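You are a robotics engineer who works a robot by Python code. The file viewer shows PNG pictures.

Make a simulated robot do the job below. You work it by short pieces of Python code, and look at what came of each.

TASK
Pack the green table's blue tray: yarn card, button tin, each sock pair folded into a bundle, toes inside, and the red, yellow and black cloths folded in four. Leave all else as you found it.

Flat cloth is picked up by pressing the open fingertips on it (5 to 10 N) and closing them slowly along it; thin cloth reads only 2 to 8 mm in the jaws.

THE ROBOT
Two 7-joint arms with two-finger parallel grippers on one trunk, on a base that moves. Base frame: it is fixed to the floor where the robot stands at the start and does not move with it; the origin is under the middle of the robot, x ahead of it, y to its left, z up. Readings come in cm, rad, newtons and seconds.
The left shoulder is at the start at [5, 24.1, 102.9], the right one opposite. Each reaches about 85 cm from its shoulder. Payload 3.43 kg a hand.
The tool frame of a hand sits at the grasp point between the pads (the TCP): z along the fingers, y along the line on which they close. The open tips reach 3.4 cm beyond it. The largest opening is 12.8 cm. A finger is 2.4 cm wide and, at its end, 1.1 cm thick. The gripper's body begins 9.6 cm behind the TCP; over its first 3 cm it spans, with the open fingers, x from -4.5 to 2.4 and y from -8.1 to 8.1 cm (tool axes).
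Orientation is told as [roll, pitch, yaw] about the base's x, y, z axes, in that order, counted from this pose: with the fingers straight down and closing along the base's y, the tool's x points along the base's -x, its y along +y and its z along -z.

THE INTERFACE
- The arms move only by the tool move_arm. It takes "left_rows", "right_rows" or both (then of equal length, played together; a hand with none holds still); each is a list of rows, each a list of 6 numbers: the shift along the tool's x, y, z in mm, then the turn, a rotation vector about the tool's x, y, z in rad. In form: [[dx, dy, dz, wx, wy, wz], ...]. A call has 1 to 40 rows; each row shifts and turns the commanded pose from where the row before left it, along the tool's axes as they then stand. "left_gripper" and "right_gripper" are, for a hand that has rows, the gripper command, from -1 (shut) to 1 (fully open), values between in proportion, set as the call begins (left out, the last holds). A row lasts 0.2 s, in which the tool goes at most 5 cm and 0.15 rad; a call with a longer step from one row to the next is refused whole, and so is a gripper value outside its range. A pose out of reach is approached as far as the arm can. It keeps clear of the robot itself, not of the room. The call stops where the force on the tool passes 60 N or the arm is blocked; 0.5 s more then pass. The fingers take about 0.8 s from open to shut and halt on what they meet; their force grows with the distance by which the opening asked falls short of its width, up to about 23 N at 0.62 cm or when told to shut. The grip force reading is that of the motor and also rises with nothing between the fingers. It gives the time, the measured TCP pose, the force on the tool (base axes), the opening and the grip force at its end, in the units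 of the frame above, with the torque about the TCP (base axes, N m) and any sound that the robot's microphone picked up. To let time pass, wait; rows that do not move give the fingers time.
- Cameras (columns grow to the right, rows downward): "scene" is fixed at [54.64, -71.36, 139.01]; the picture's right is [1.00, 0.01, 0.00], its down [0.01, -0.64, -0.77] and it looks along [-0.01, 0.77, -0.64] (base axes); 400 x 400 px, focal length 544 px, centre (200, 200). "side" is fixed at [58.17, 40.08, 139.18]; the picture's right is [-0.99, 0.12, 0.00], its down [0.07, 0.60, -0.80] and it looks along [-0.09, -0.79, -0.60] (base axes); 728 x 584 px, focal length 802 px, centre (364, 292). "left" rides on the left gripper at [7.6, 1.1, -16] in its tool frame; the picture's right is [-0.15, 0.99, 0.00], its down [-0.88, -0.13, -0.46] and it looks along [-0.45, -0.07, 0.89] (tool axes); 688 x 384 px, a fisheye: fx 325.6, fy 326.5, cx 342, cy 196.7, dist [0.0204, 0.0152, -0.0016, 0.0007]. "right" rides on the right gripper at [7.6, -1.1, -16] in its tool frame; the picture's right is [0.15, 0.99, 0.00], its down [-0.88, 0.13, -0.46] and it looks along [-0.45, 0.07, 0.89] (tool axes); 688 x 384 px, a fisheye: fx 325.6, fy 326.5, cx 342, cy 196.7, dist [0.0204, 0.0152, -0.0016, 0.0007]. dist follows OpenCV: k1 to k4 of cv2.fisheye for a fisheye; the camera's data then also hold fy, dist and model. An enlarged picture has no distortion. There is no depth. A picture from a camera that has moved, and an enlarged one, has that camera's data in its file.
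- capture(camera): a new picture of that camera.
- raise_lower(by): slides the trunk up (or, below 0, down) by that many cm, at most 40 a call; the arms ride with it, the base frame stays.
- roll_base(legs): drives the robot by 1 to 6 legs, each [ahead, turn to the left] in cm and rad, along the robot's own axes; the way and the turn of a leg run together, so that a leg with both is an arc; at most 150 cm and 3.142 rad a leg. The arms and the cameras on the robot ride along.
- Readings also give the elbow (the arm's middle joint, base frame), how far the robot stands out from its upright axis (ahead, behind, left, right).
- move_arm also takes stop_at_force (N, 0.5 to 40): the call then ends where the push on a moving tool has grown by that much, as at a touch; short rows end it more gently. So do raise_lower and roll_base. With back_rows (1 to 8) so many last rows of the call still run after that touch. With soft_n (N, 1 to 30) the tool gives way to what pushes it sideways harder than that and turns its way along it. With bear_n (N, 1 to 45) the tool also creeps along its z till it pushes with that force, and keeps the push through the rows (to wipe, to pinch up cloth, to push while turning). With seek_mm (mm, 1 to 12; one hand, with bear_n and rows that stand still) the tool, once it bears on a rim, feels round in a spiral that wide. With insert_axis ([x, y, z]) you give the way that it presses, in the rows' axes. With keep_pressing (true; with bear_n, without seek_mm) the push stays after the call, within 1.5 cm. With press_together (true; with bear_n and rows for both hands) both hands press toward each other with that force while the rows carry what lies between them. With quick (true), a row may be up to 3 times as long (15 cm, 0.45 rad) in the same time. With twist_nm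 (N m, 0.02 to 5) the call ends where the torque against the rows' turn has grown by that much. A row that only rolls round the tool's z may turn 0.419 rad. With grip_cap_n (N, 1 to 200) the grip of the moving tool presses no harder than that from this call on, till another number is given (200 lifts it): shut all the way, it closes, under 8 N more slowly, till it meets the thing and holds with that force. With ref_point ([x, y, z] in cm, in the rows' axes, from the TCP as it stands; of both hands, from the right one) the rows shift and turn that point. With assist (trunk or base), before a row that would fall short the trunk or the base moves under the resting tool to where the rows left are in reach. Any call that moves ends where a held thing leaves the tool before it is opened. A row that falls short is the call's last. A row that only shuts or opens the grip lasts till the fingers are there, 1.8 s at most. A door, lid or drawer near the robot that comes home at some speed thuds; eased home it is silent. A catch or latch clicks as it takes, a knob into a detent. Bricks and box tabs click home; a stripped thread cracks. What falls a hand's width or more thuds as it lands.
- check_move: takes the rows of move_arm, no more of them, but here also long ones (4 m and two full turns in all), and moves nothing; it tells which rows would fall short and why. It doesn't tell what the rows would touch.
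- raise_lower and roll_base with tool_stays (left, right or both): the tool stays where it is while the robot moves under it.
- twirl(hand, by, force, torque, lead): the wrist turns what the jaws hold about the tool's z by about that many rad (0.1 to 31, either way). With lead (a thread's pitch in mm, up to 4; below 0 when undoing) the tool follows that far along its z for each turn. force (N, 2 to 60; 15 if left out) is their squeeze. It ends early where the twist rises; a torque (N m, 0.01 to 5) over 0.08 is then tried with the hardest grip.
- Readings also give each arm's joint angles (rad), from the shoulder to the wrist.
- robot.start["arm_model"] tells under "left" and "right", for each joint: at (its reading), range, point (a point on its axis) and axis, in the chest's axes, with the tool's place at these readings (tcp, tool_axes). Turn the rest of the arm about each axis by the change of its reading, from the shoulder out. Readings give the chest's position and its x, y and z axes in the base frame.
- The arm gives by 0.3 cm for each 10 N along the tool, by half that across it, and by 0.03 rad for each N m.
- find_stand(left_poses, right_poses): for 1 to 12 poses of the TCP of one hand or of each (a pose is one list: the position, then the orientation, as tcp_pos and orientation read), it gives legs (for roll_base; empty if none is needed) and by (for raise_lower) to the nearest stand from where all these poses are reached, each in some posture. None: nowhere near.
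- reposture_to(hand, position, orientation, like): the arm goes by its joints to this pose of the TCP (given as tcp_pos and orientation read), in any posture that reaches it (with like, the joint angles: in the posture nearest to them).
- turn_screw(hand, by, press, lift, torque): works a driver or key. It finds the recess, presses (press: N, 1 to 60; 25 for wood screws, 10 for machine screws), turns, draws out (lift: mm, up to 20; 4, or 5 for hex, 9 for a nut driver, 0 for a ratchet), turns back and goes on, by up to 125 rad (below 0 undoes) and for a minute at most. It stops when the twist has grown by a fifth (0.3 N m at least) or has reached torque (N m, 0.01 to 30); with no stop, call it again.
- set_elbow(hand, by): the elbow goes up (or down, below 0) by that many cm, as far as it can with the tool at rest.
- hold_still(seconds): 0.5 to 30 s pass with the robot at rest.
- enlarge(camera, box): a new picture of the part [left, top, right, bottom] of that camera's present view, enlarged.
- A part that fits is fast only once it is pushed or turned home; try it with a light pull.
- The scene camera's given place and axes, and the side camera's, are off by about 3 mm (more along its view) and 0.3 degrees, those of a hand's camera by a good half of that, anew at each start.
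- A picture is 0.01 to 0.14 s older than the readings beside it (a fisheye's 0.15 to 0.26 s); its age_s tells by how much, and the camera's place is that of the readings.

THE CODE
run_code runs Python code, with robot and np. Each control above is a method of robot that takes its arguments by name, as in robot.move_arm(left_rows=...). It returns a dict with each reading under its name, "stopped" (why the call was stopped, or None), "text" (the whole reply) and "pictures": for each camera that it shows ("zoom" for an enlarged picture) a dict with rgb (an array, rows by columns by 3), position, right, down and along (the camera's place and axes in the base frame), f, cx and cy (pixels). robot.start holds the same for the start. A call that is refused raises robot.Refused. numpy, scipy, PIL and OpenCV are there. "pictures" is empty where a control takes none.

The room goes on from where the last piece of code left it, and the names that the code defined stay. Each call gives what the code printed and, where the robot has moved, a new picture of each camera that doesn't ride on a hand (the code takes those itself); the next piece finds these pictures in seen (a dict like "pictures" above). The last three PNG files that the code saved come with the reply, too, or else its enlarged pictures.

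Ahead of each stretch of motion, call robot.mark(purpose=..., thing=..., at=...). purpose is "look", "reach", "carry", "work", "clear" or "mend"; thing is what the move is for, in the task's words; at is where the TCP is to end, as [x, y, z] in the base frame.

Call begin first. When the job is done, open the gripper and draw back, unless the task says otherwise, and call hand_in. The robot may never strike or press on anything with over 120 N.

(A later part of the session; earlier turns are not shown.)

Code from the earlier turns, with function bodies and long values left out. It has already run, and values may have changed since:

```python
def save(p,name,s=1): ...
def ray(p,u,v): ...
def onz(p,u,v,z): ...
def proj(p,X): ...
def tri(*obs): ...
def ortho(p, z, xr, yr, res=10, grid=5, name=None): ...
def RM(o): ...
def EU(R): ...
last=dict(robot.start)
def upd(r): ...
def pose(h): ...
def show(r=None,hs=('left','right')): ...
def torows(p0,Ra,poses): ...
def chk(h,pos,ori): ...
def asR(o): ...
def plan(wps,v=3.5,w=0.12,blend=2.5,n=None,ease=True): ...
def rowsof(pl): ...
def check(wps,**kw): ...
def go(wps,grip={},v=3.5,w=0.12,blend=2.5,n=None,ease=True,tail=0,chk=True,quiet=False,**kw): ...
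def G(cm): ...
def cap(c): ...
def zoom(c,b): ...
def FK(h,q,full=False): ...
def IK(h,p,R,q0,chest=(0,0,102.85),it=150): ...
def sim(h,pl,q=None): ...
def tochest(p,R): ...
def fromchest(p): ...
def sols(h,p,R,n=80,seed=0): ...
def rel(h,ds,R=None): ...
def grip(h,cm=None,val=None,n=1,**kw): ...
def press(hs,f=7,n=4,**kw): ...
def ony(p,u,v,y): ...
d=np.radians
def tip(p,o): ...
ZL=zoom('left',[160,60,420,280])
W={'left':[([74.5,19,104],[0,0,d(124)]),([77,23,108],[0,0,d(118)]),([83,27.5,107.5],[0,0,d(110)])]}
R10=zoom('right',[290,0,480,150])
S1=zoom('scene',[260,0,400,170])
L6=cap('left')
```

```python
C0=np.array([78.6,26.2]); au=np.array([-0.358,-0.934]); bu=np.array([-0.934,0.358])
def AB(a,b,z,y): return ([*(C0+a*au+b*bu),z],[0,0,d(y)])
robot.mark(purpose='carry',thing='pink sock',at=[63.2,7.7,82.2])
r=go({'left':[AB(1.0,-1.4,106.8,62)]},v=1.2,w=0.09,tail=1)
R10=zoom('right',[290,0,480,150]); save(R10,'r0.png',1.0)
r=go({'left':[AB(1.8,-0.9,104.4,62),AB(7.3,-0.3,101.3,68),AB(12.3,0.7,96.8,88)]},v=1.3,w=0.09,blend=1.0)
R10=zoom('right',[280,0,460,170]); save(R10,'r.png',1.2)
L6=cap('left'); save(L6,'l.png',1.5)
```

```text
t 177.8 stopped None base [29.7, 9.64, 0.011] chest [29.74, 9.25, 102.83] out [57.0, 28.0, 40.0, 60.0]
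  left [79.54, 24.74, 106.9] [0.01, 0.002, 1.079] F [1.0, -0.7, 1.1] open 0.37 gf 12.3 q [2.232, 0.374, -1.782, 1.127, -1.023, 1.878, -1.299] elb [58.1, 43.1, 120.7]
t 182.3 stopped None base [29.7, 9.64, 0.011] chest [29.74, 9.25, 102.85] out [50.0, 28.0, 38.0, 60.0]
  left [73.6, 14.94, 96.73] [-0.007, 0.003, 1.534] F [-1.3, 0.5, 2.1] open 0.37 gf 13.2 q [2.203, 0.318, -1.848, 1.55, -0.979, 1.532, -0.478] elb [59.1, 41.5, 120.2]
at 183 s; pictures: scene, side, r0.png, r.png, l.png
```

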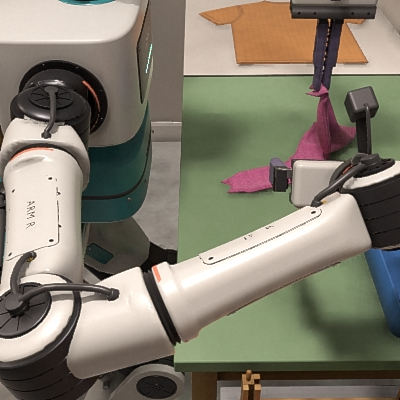

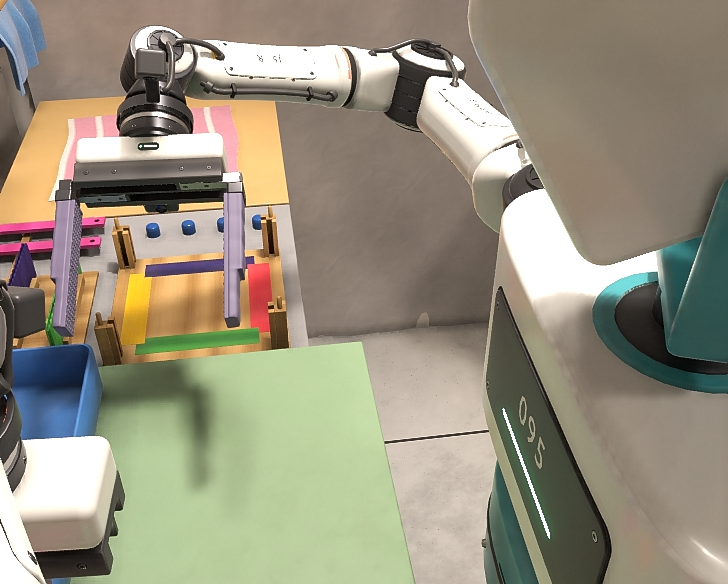

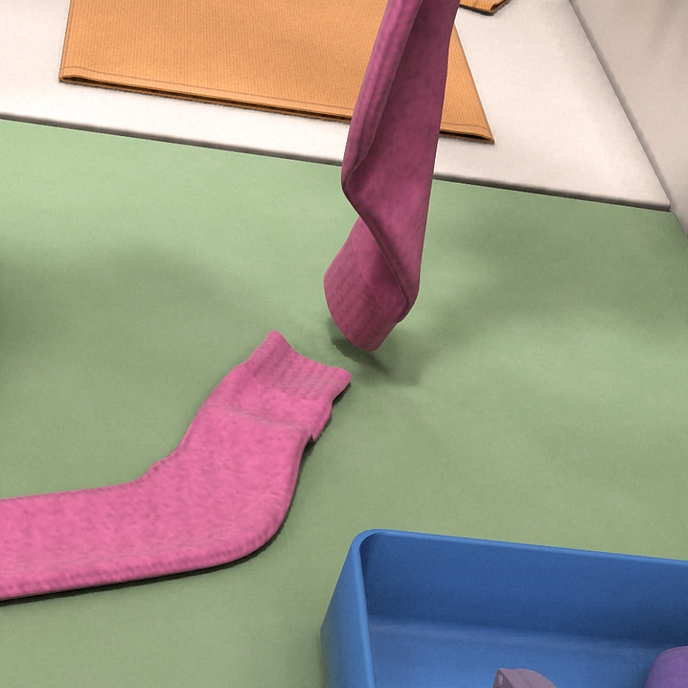

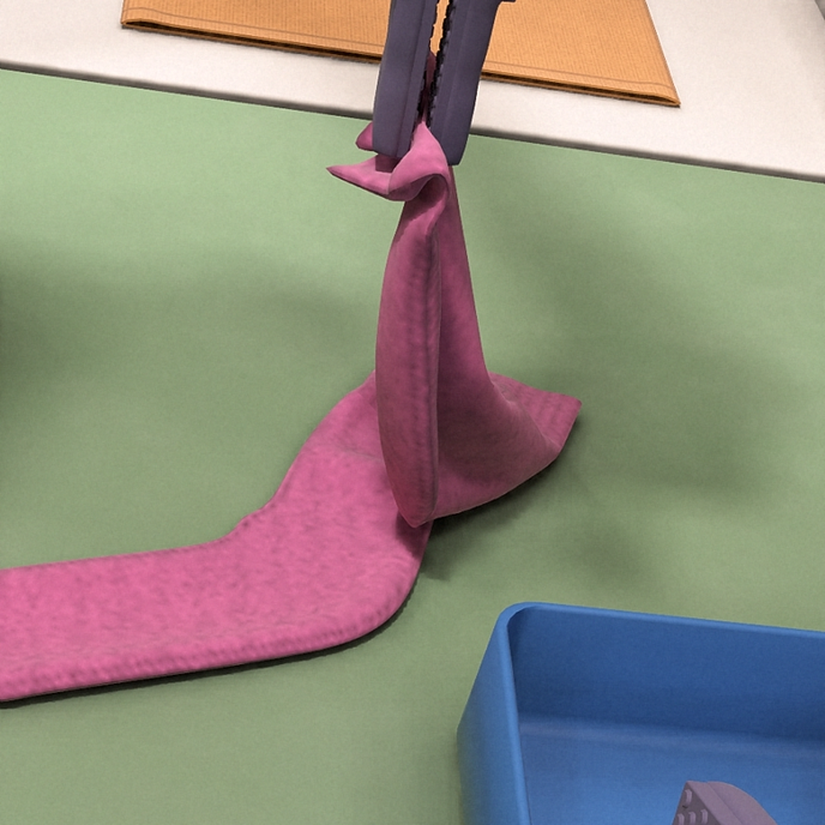

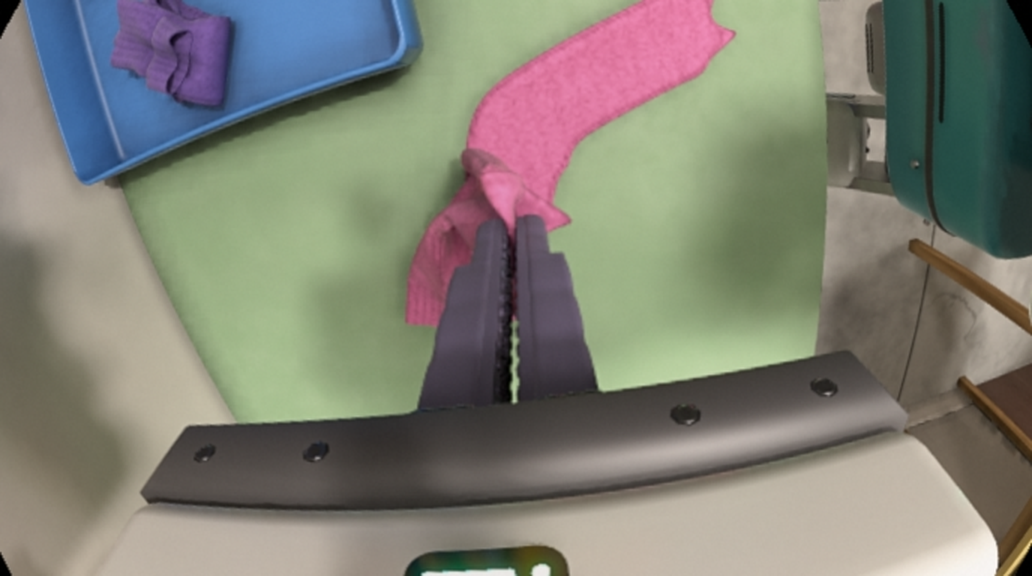

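```python
r=go({'left':[AB(15.6,3.0,92.8,103),AB(18.8,6.2,89.2,111),AB(21.5,7.8,85.5,113),AB(22.6,8.0,83.2,113)]},v=1.3,w=0.09,blend=1.0)
R10=zoom('right',[220,30,430,200]); save(R10,'r.png',1.2)
L6=cap('left'); save(L6,'l.png',1.5)
ortho(R10,78.8,(52,88),(0,34),res=24,grid=2,name='o1.png')
```

```text
t 186.5 stopped None base [29.7, 9.64, 0.011] chest [29.74, 9.26, 102.82] out [48.0, 28.0, 32.0, 60.0]
  left [62.96, 7.98, 83.2] [-0.002, -0.002, 1.971] F [-0.7, -0.7, 3.4] open 0.37 gf 12.9 q [2.171, 0.105, -1.993, 1.916, -1.063, 1.098, 0.379] elb [60.6, 35.0, 119.7]
at 187 s; pictures: scene, side, r.png, l.png, o1.png
```

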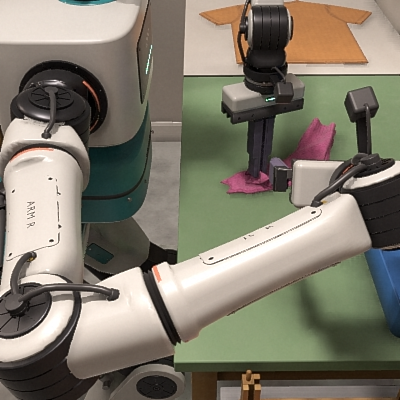

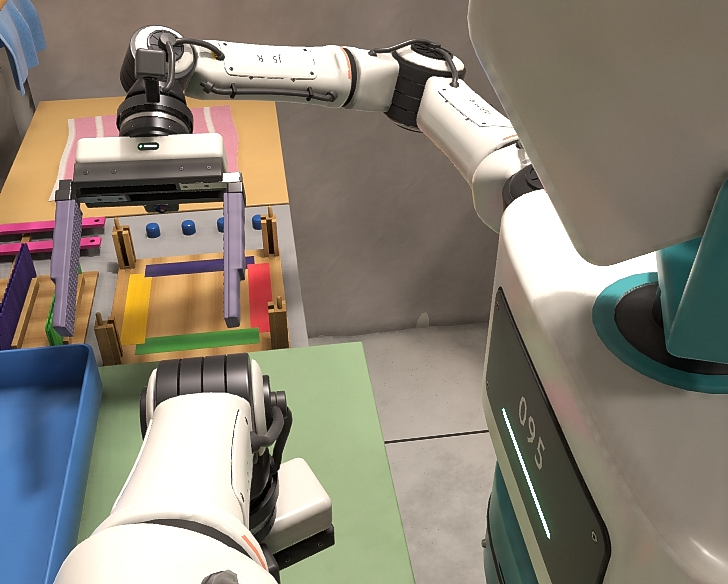

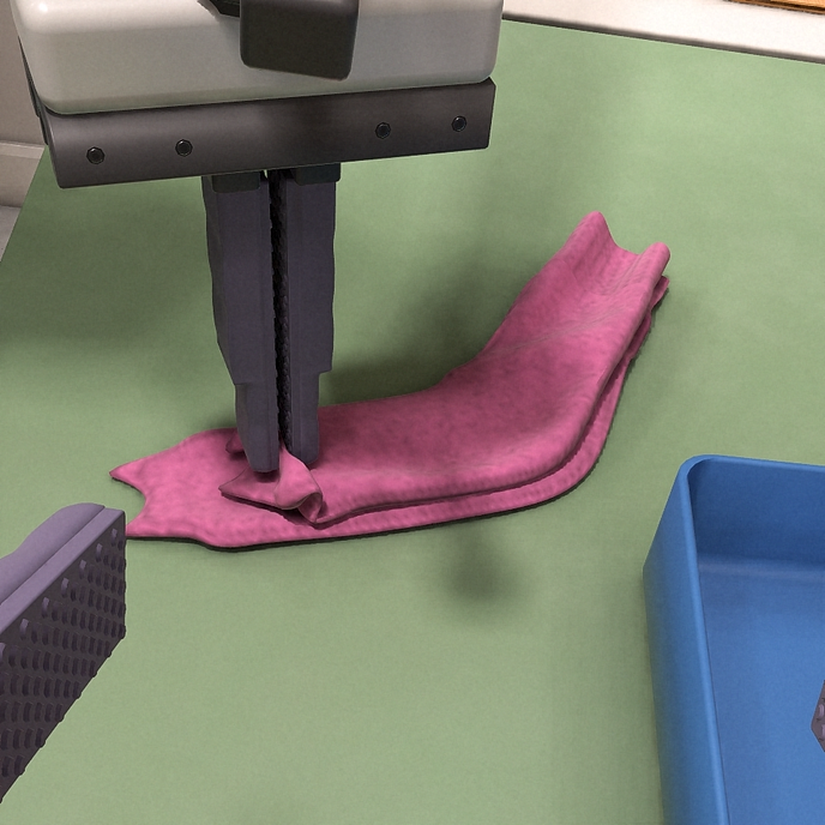

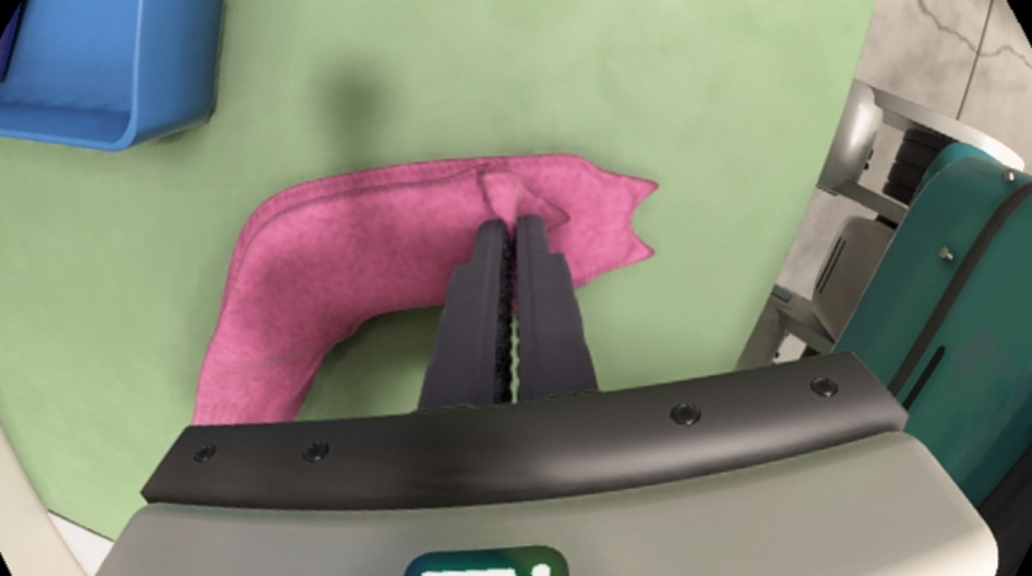

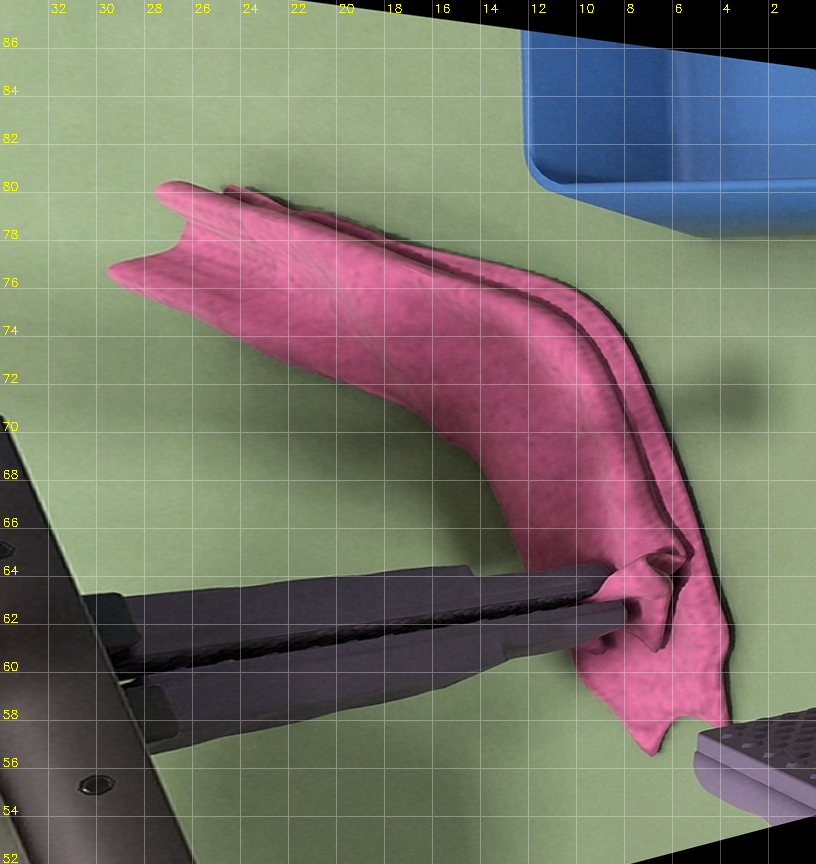

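```python
uA=np.array([np.cos(d(203)),np.sin(d(203)),0]); oA=[0,0,d(113)]
p0=np.array([63.15,7.45,82.1])
r=go({'left':[(p0,oA)]},v=0.7)
robot.mark(purpose='clear',thing='pink sock',at=[float(x) for x in p0+uA*2.3+[0,0,2]])
r=upd(robot.move_arm(left_rows=rel('left',[[0,0,0],uA*1.15,uA*1.15,[0,0,0.4],[0,0,1.6]]),left_gripper=G(5.0),grip_cap_n=200)); show(r,['left'])
R10=zoom('right',[220,30,430,200]); save(R10,'r.png',1.2)
ZL=zoom('left',[130,60,480,300]); ortho(ZL,78.8,(52,84),(0,30),res=28,grid=2,name='o1.png')
```

```text
t 187.9 stopped None base [29.7, 9.64, 0.011] chest [29.74, 9.26, 102.82] out [48.0, 28.0, 31.0, 60.0]
  left [63.18, 7.46, 82.15] [0.0, 0.0, 1.972] F [-1.0, -0.2, 2.5] open 0.37 gf 13.2 q [2.15, 0.08, -2.005, 1.899, -1.082, 1.08, 0.386] elb [61.0, 34.3, 119.1]
t 190.0 stopped None base [29.7, 9.64, 0.011] chest [29.74, 9.26, 102.91] out [48.0, 28.0, 31.0, 60.0]
  left [61.08, 6.55, 84.18] [-0.002, 0.0, 1.971] F [-1.9, -1.1, 0.1] open 5.0 gf 0.1 q [2.204, 0.063, -1.958, 1.93, -1.03, 1.093, 0.426] elb [60.0, 33.7, 120.7]
at 190 s; pictures: scene, side, r.png, o1.png
```

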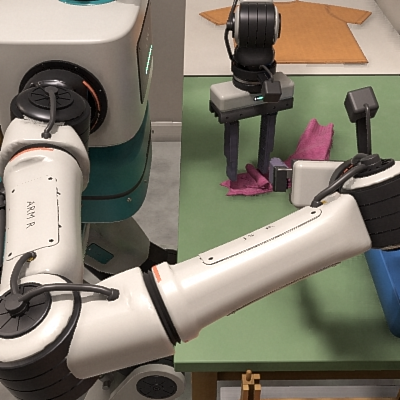

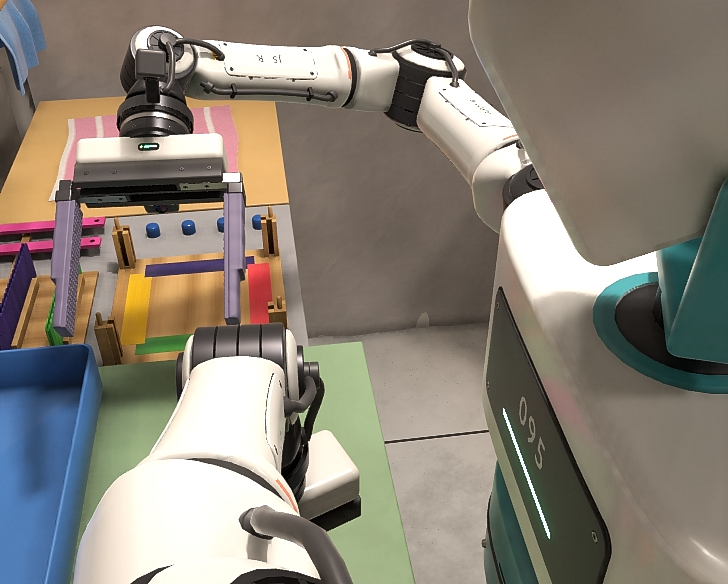

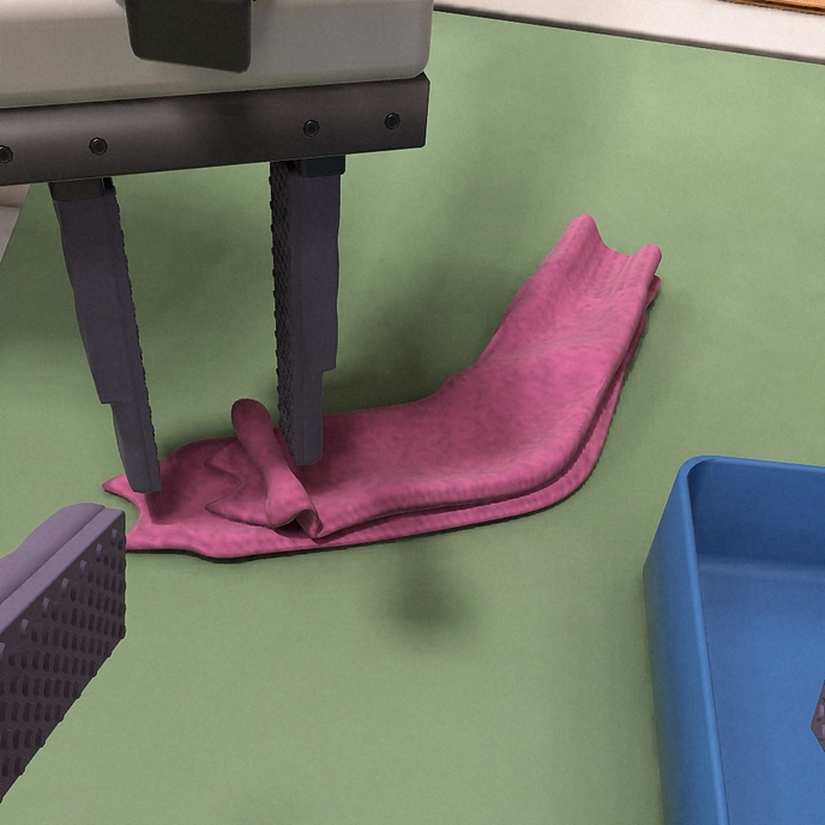

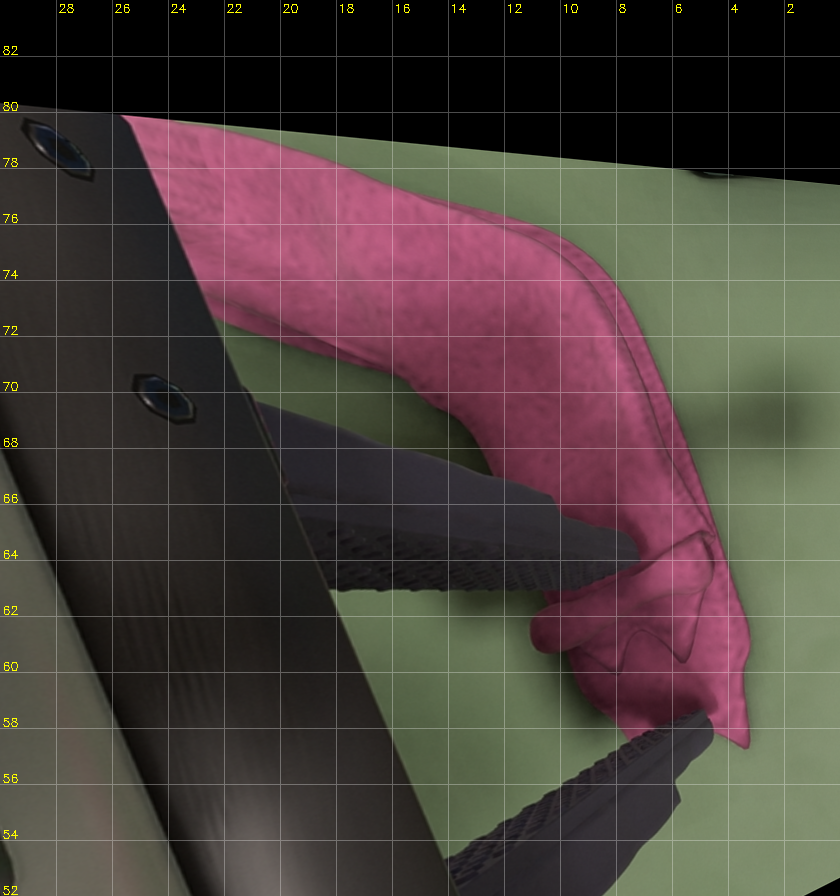

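```python
pp=np.array([60.95,6.75]); ya=d(113)
robot.mark(purpose='reach',thing='toes of the pink sock pair',at=[*pp,81.7])
r=go({'left':[([*pp,82.1],[-0.04,0,ya])]},v=1.0)
r=press('left',8,6,keep_pressing=True)
r=press('left',8,2,left_gripper=-1,grip_cap_n=7)
L5=zoom('left',[260,80,460,240]); save(L5,'l.png')
R10=zoom('right',[220,80,330,170]); save(R10,'r.png',1.2)
```

```text
t 191.3 stopped None base [29.7, 9.64, 0.011] chest [29.74, 9.25, 102.91] out [48.0, 28.0, 30.0, 60.0]
  left [60.92, 6.72, 82.07] [-0.033, 0.002, 1.976] F [-1.0, -0.4, 1.7] open 5.0 gf 0.1 q [2.197, 0.026, -2.0, 1.96, -1.091, 1.037, 0.49] elb [60.2, 32.6, 120.5]
t 192.7 stopped None base [29.7, 9.64, 0.011] chest [29.71, 9.27, 102.92] out [48.0, 28.0, 30.0, 60.0]
  left [60.94, 6.73, 81.67] [-0.035, 0.002, 1.977] F [-1.0, -0.1, 9.1] open 5.0 gf 0.0 q [2.192, 0.023, -2.007, 1.962, -1.103, 1.028, 0.497] elb [60.3, 32.5, 120.3]
t 196.9 stopped None base [29.7, 9.64, 0.011] chest [29.72, 9.27, 102.92] out [48.0, 28.0, 30.0, 60.0]
  left [61.03, 6.72, 81.7] [-0.044, 0.002, 1.978] F [1.3, -0.2, 7.8] open 0.82 gf 10.2 q [2.196, 0.019, -2.007, 1.962, -1.107, 1.03, 0.504] elb [60.3, 32.4, 120.4]
at 197 s; pictures: scene, side, l.png, r.png
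```

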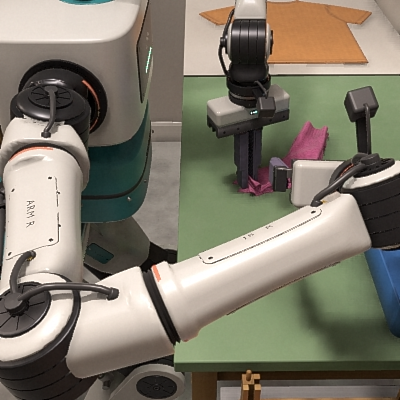

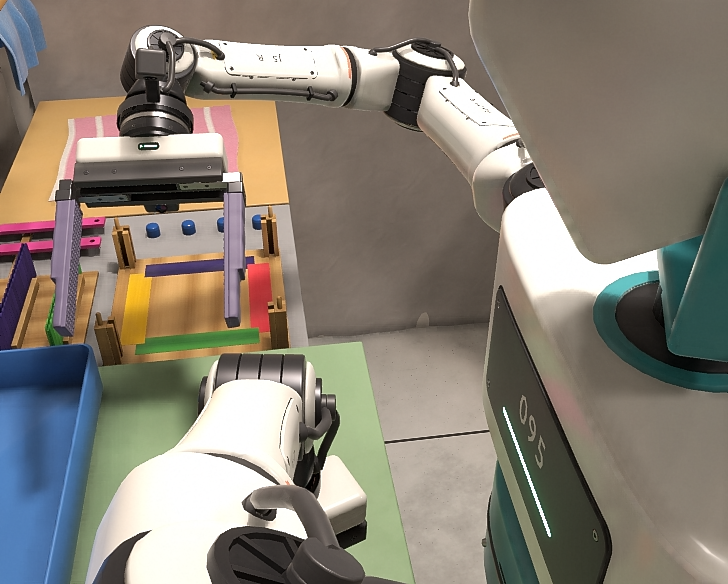

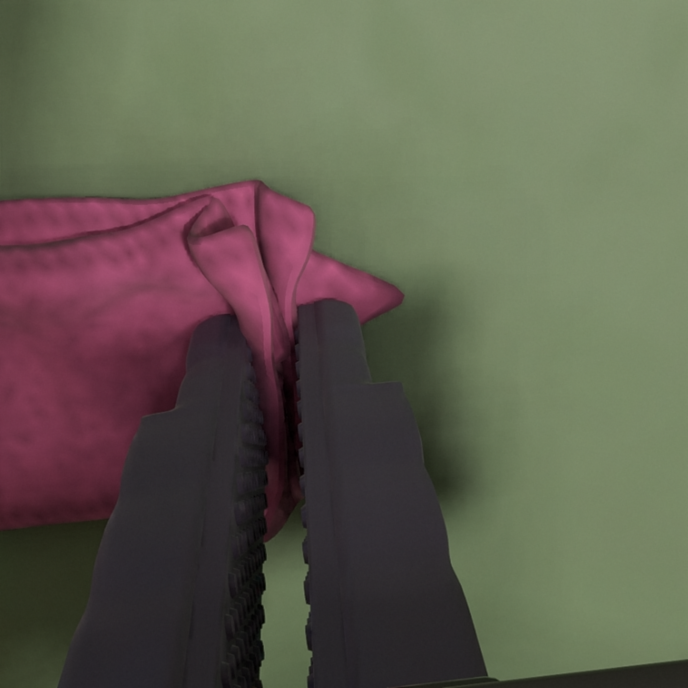

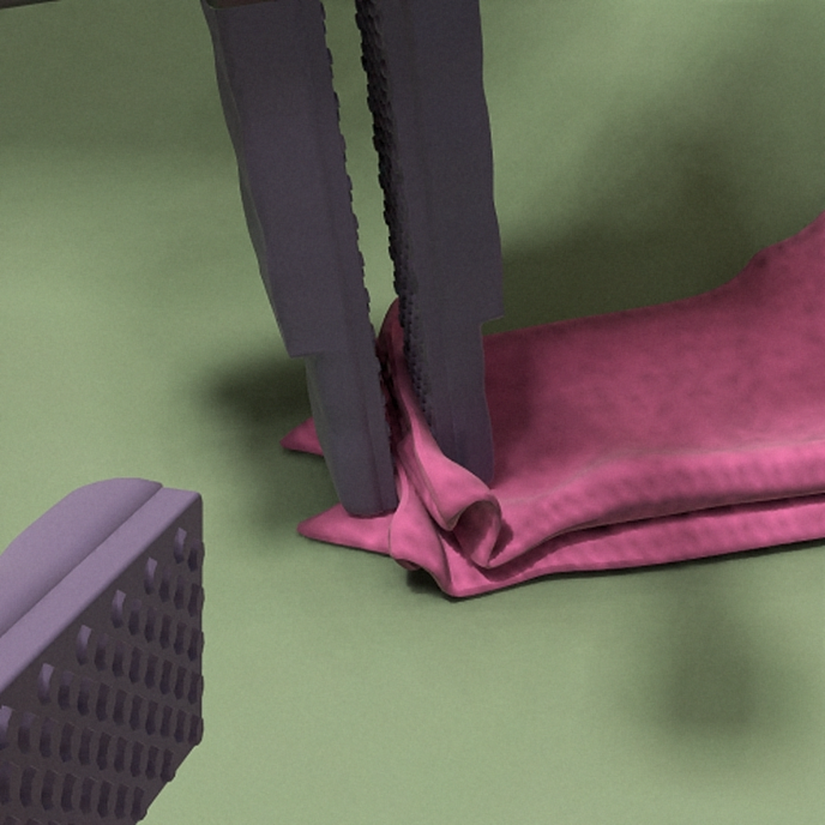

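```python
F1=[tip([62.4,7.3,82],[0.1,0,ya]),tip([66.4,9.2,83.8],[0.3,0,ya+0.15]),tip([69.5,10.8,82.6],[0.5,0,ya+0.33]),tip([70.4,11.4,81.0],[0.6,0,ya+0.4])]
robot.mark(purpose='work',thing='pink sock pair: fold the toes in',at=[float(x) for x in F1[-1][0]])
r=go({'left':F1},v=1.3,w=0.08,blend=1.0,grip={'left':-1},grip_cap_n=15)
R10=zoom('right',[270,40,420,180]); save(R10,'r.png',1.2)
L6=cap('left'); save(L6,'l.png',1.5)
```

```text
t 200.3 stopped None base [29.7, 9.64, 0.011] chest [29.74, 9.27, 102.92] out [57.0, 28.0, 43.0, 60.0]
  left [71.64, 12.82, 83.39] [0.607, -0.002, 2.37] F [-1.4, -1.1, 3.2] open 0.71 gf 16.6 q [1.81, 0.447, -1.929, 1.478, -0.702, 1.281, 0.021] elb [62.6, 45.3, 109.0]
at 200 s; pictures: scene, side, r.png, l.png
```

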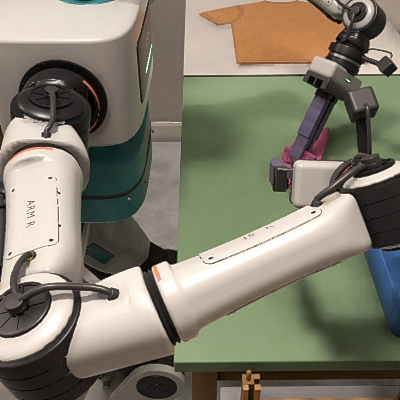

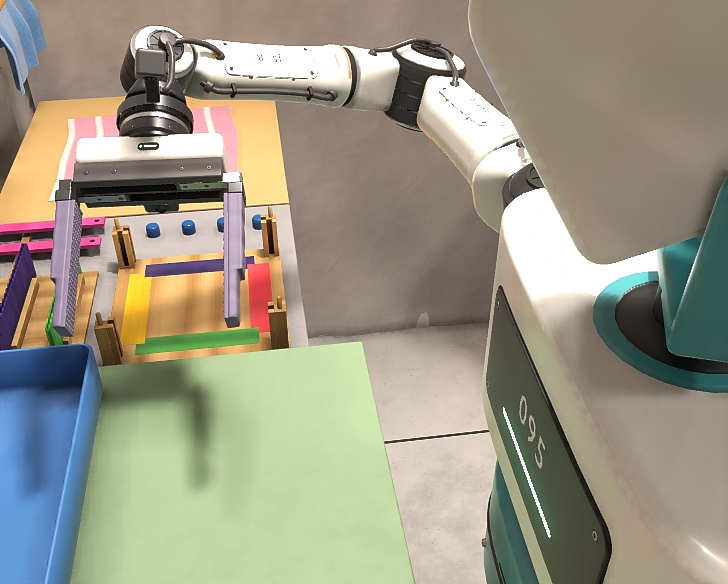

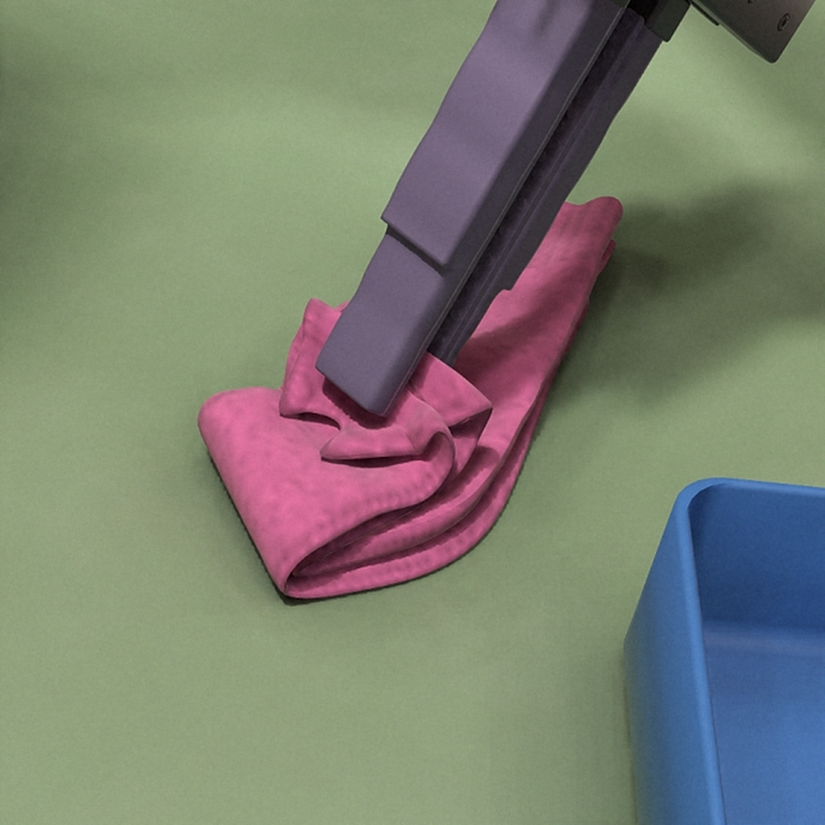

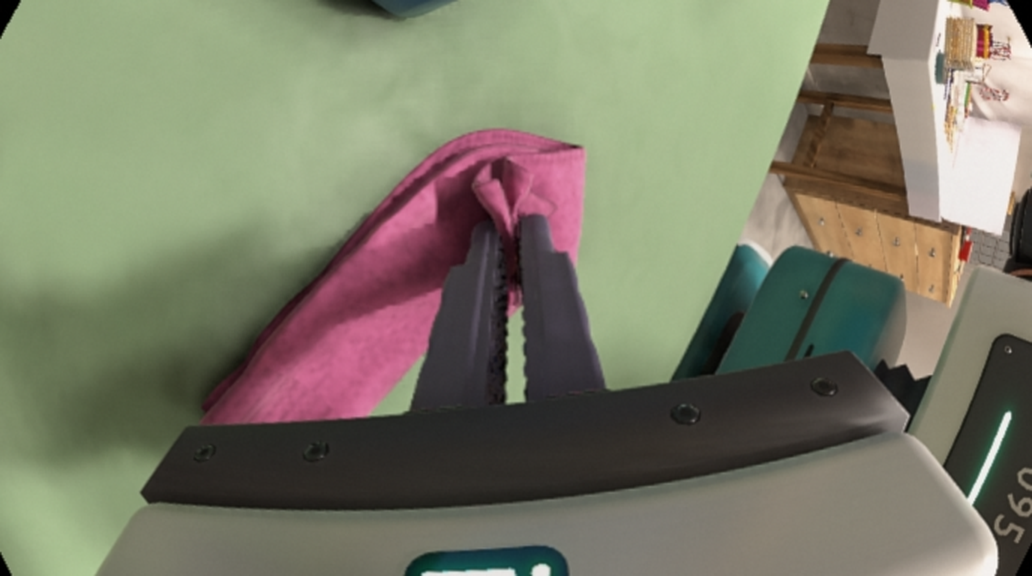

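```python
robot.mark(purpose='clear',thing='pink sock pair',at=[75,21,88])
r=grip('left',2.6,grip_cap_n=200)
p,R=pose('left')
robot.mark(purpose='reach',thing='cuffs of the pink sock pair',at=[75.3,22,81.8])
W={'left':[(p+[1.8,2.1,1.8],R),([75.3,20,88],[0.15,0,d(155)]),([75.2,21.5,87],[0,0,d(160)])]}
r=go(W,v=2,w=0.1,blend=1.2)
R10=zoom('right',[270,40,420,180]); save(R10,'r.png',1.2)
ZL=zoom('left',[230,80,560,300]); a=ortho(ZL,79.3,(60,84),(2,30),res=30,grid=2,name='o1.png')
```

```text
t 201.0 stopped None base [29.7, 9.64, 0.011] chest [29.74, 9.26, 102.91] out [57.0, 28.0, 43.0, 60.0]
  left [71.64, 12.81, 83.4] [0.607, -0.002, 2.37] F [-2.6, -1.0, 2.9] open 2.58 gf 0.0 q [1.81, 0.447, -1.929, 1.48, -0.702, 1.281, 0.023] elb [62.6, 45.3, 109.0]
t 204.0 stopped None base [29.7, 9.64, 0.011] chest [29.73, 9.26, 102.99] out [55.0, 28.0, 42.0, 60.0]
  left [75.28, 21.52, 87.03] [0.0, -0.007, 2.791] F [-0.6, -1.0, 1.7] open 2.58 gf 0.0 q [2.222, 0.412, -2.192, 1.7, -0.986, 1.232, 0.637] elb [58.3, 44.5, 119.7]
at 204 s; pictures: scene, side, r.png, o1.png
```

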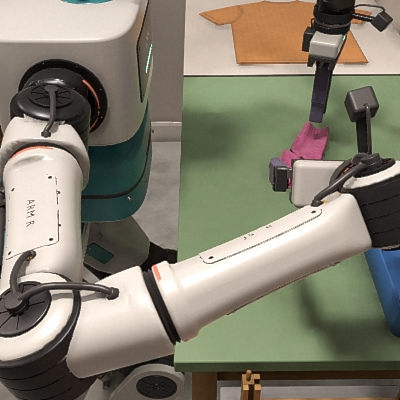

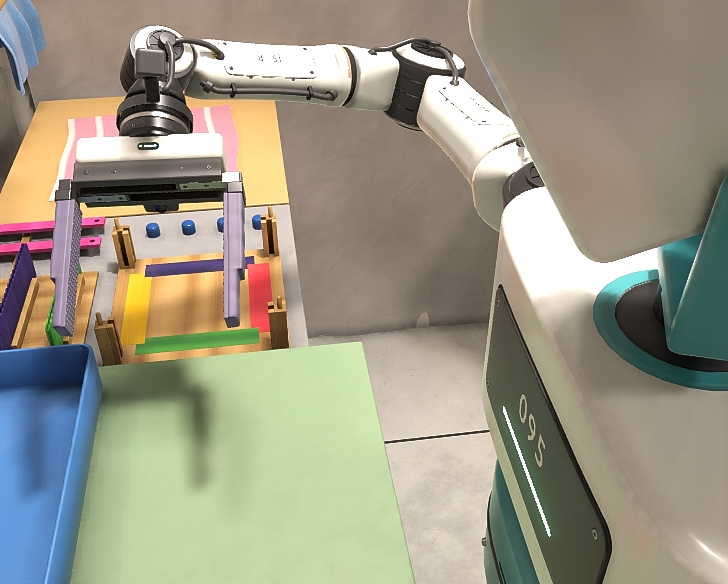

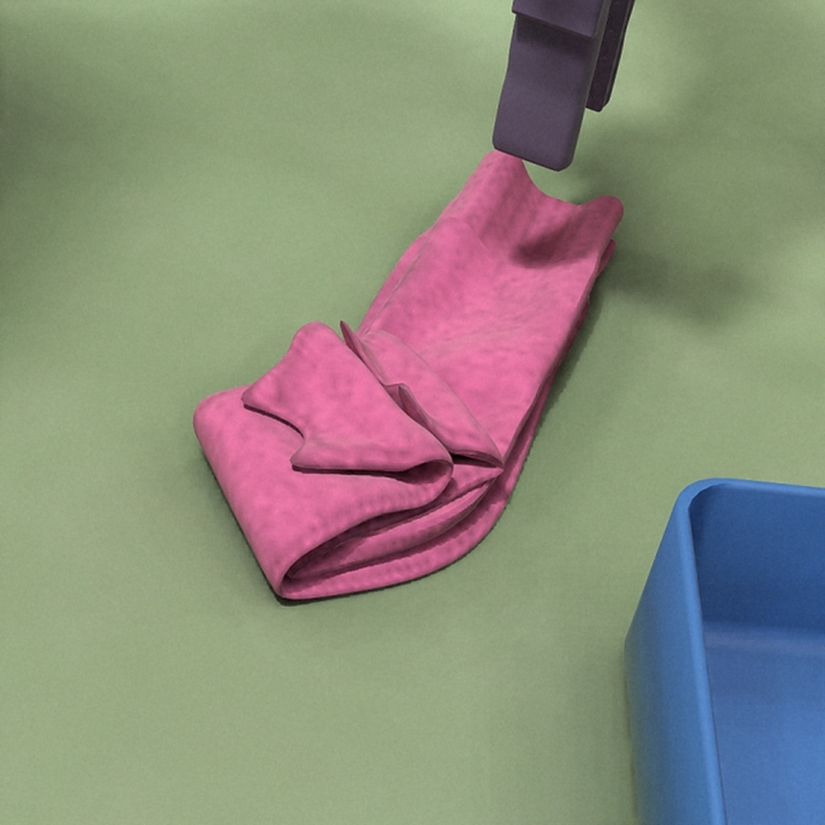

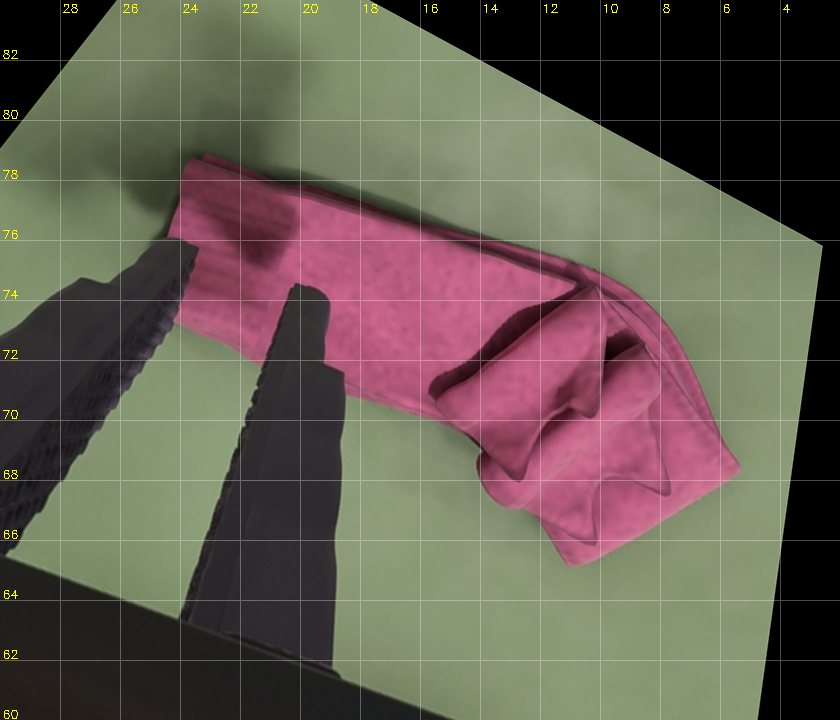

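```python
def o2px(p,z,xr,yr,res,c,r_): 
    uv=proj(p,[xr[1]-r_/res,yr[1]-c/res,z]); return (p,uv[0],uv[1])
for n,(c,r_),(u,v) in [('tip1',(669,496),(293,461)),('tip2',(596,544),(243,400)),('ridgeA out',(650,350),(452,462)),('B corner',(595,285),(502,468)),('E out',(741,467),(280,592)),('Btip',(522,479),(343,321))]:
    print(n,tri(o2px(ZL,79.3,(60,84),(2,30),30,c,r_),(R10,u/1.2,v/1.2)))
```

```text
tip1 (array([68.42,  8.39, 80.89]), [0.03, 0.03])
tip2 (array([66.86, 10.65, 80.83]), [0.05, 0.05])
ridgeA out (array([72.91,  9.02, 80.94]), [0.1, 0.1])
B corner (array([74.55, 10.34, 79.76]), [0.1, 0.1])
E out (array([68.36,  5.19, 79.11]), [0.04, 0.04])
Btip (array([69.49, 13.21, 81.91]), [0.09, 0.09])
at 204 s; pictures: none, as the robot has not moved
```

```python
sd=np.array([np.cos(d(36)),np.sin(d(36)),0]); s0=np.array([69.0,10.5,80.2]); os_=[0,0,d(128)]
robot.mark(purpose='work',thing='pink sock pair: tuck the toes in',at=[float(x) for x in s0+sd*3+[0,0,3.4]])
r=go({'left':[tip(s0+[0.5,1,3.5],os_),tip(s0+[0,0,1.2],os_)]},v=2.2,w=0.12,blend=1.0,grip={'left':G(0.3)})
r=go({'left':[tip(s0,os_),tip(s0+sd*3+[0,0,0.1],os_),tip(s0+sd*3+[0,0,2.8],os_)]},v=0.8,blend=0.4)
pp=np.array([75.0,21.3]); ya=d(161)
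robot.mark(purpose='reach',thing='cuffs of the pink sock pair',at=[*pp,81.8])
r=go({'left':[([*pp,86],[0,0,ya])]},v=2.2,w=0.12,grip={'left':G(4.2)})
R10=zoom('right',[270,40,420,180]); save(R10,'r.png',1.2)
ZL=zoom('left',[230,80,560,300]); a=ortho(ZL,79.3,(60,84),(2,30),res=30,grid=2,name='o1.png')
```

```text
t 206.3 stopped None base [29.7, 9.64, 0.011] chest [29.74, 9.25, 102.9] out [48.0, 28.0, 34.0, 60.0]
  left [69.0, 10.4, 84.74] [-0.009, 0.002, 2.239] F [-1.1, -0.2, 1.7] open 0.2 gf 0.0 q [2.152, 0.176, -2.033, 1.773, -1.042, 1.173, 0.443] elb [60.8, 37.2, 119.1]
t 208.7 stopped None base [29.7, 9.64, 0.011] chest [29.74, 9.26, 102.9] out [48.0, 28.0, 36.0, 60.0]
  left [71.44, 12.31, 86.44] [0.005, 0.003, 2.231] F [-0.4, -0.3, -0.3] open 0.2 gf 0.0 q [2.143, 0.237, -2.021, 1.712, -1.028, 1.237, 0.335] elb [60.7, 39.1, 118.7]
t 210.6 stopped None base [29.7, 9.64, 0.011] chest [29.74, 9.25, 102.93] out [55.0, 28.0, 42.0, 60.0]
  left [75.03, 21.37, 85.95] [0.003, -0.002, 2.814] F [-0.7, -1.8, 2.7] open 4.22 gf 0.0 q [2.206, 0.415, -2.194, 1.723, -1.009, 1.208, 0.679] elb [58.51, 44.6, 119.2]
at 211 s; pictures: scene, side, r.png, o1.png
```

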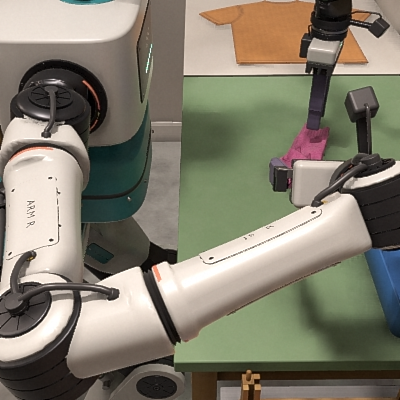

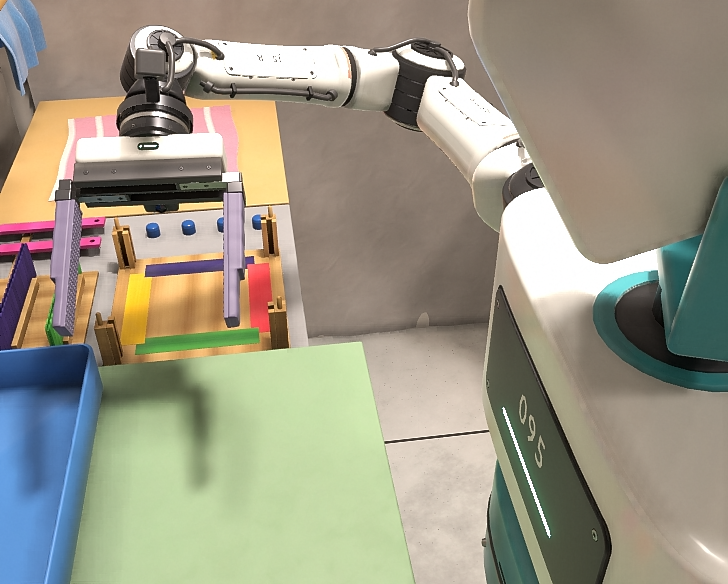

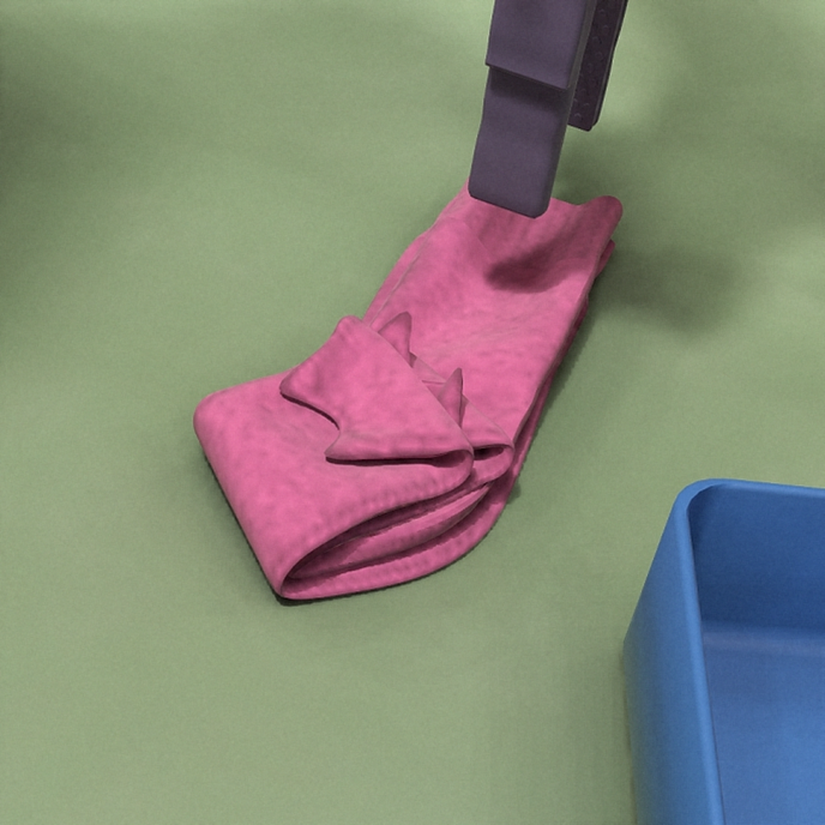

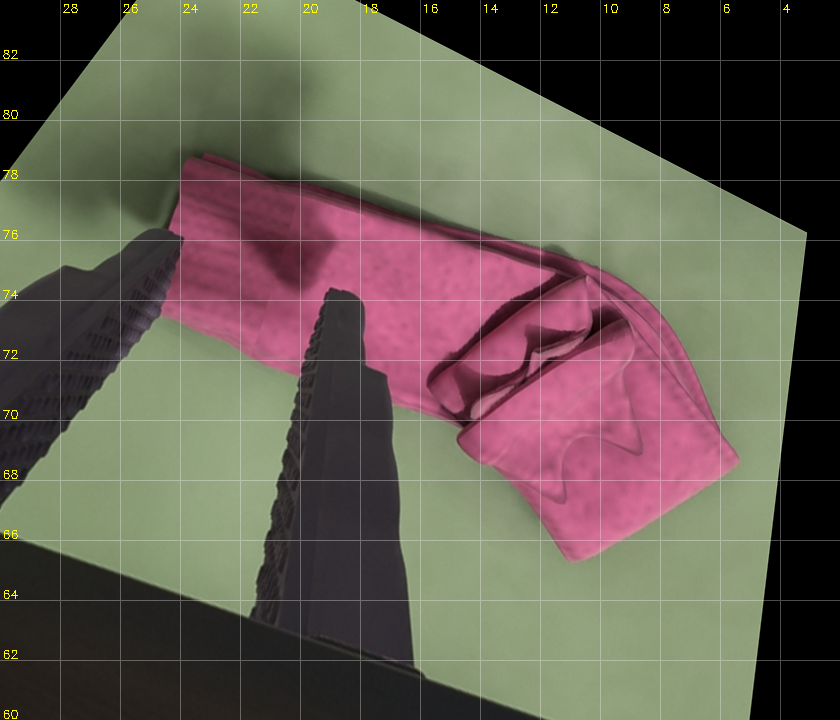

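```python
pp=np.array([75.05,21.3])
F2=[tip([74.9,20.8,81.5],[-0.08,0,ya]),tip([73.9,17.2,84.3],[-0.25,0,ya-0.17]),tip([72.7,14.1,83.7],[-0.4,0,ya-0.35]),tip([71.9,12.8,82.4],[-0.45,0,ya-0.42])]
print(check({'left':[([*pp,81.8],[0,0,ya])]+F2+[tip([67,7,81.4],[0.1,0,ya-0.42])]}))
r=go({'left':[([*pp,82.2],[0,0,ya])]},v=1.4)
r=press('left',8,6,keep_pressing=True)
r=press('left',8,2,left_gripper=-1,grip_cap_n=7)
L5=zoom('left',[260,80,460,240]); save(L5,'l0.png')
if last['left_opening']>0.6:
    robot.mark(purpose='work',thing='pink sock pair: fold the cuffs over the toes',at=[float(x) for x in F2[-1][0]])
    r=go({'left':F2},v=1.2,w=0.08,blend=1.0,grip={'left':-1},grip_cap_n=15)
R10=zoom('right',[270,40,420,180]); save(R10,'r.png',1.2)
L5=zoom('left',[260,50,480,240]); save(L5,'l.png',1.2)
```

```text
14 rows: every row is in reach
t 212.0 stopped None base [29.7, 9.64, 0.011] chest [29.74, 9.26, 102.99] out [55.0, 28.0, 41.0, 60.0]
  left [74.99, 21.26, 82.24] [-0.002, 0.0, 2.807] F [-1.0, -1.0, 2.8] open 4.22 gf 0.1 q [2.155, 0.391, -2.243, 1.744, -1.059, 1.119, 0.703] elb [59.6, 44.0, 118.1]
t 213.3 stopped None base [29.7, 9.64, 0.011] chest [29.72, 9.25, 103.0] out [55.0, 28.0, 41.0, 60.0]
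  left [75.0, 21.24, 81.84] [-0.002, 0.0, 2.807] F [-2.1, -1.0, 6.9] open 4.22 gf 0.3 q [2.147, 0.389, -2.246, 1.744, -1.066, 1.11, 0.707] elb [59.7, 43.9, 117.9]
t 216.7 stopped None base [29.7, 9.64, 0.011] chest [29.7, 9.25, 102.99] out [55.0, 28.0, 41.0, 60.0]
  left [75.08, 21.22, 81.82] [-0.005, -0.002, 2.807] F [-2.1, 0.1, 7.2] open 0.71 gf 8.0 q [2.145, 0.386, -2.244, 1.738, -1.066, 1.115, 0.707] elb [59.8, 43.8, 117.8]
t 219.8 stopped None base [29.7, 9.64, 0.011] chest [29.74, 9.26, 102.99] out [48.0, 28.0, 30.0, 60.0]
  left [70.81, 11.81, 85.26] [-0.447, 0.0, 2.393] F [-0.1, -0.6, 2.0] open 0.61 gf 14.3 q [2.297, -0.087, -2.122, 1.784, -1.197, 1.265, 0.824] elb [58.3, 29.2, 122.6]
at 222 s; pictures: scene, side, l0.png, r.png, l.png
```

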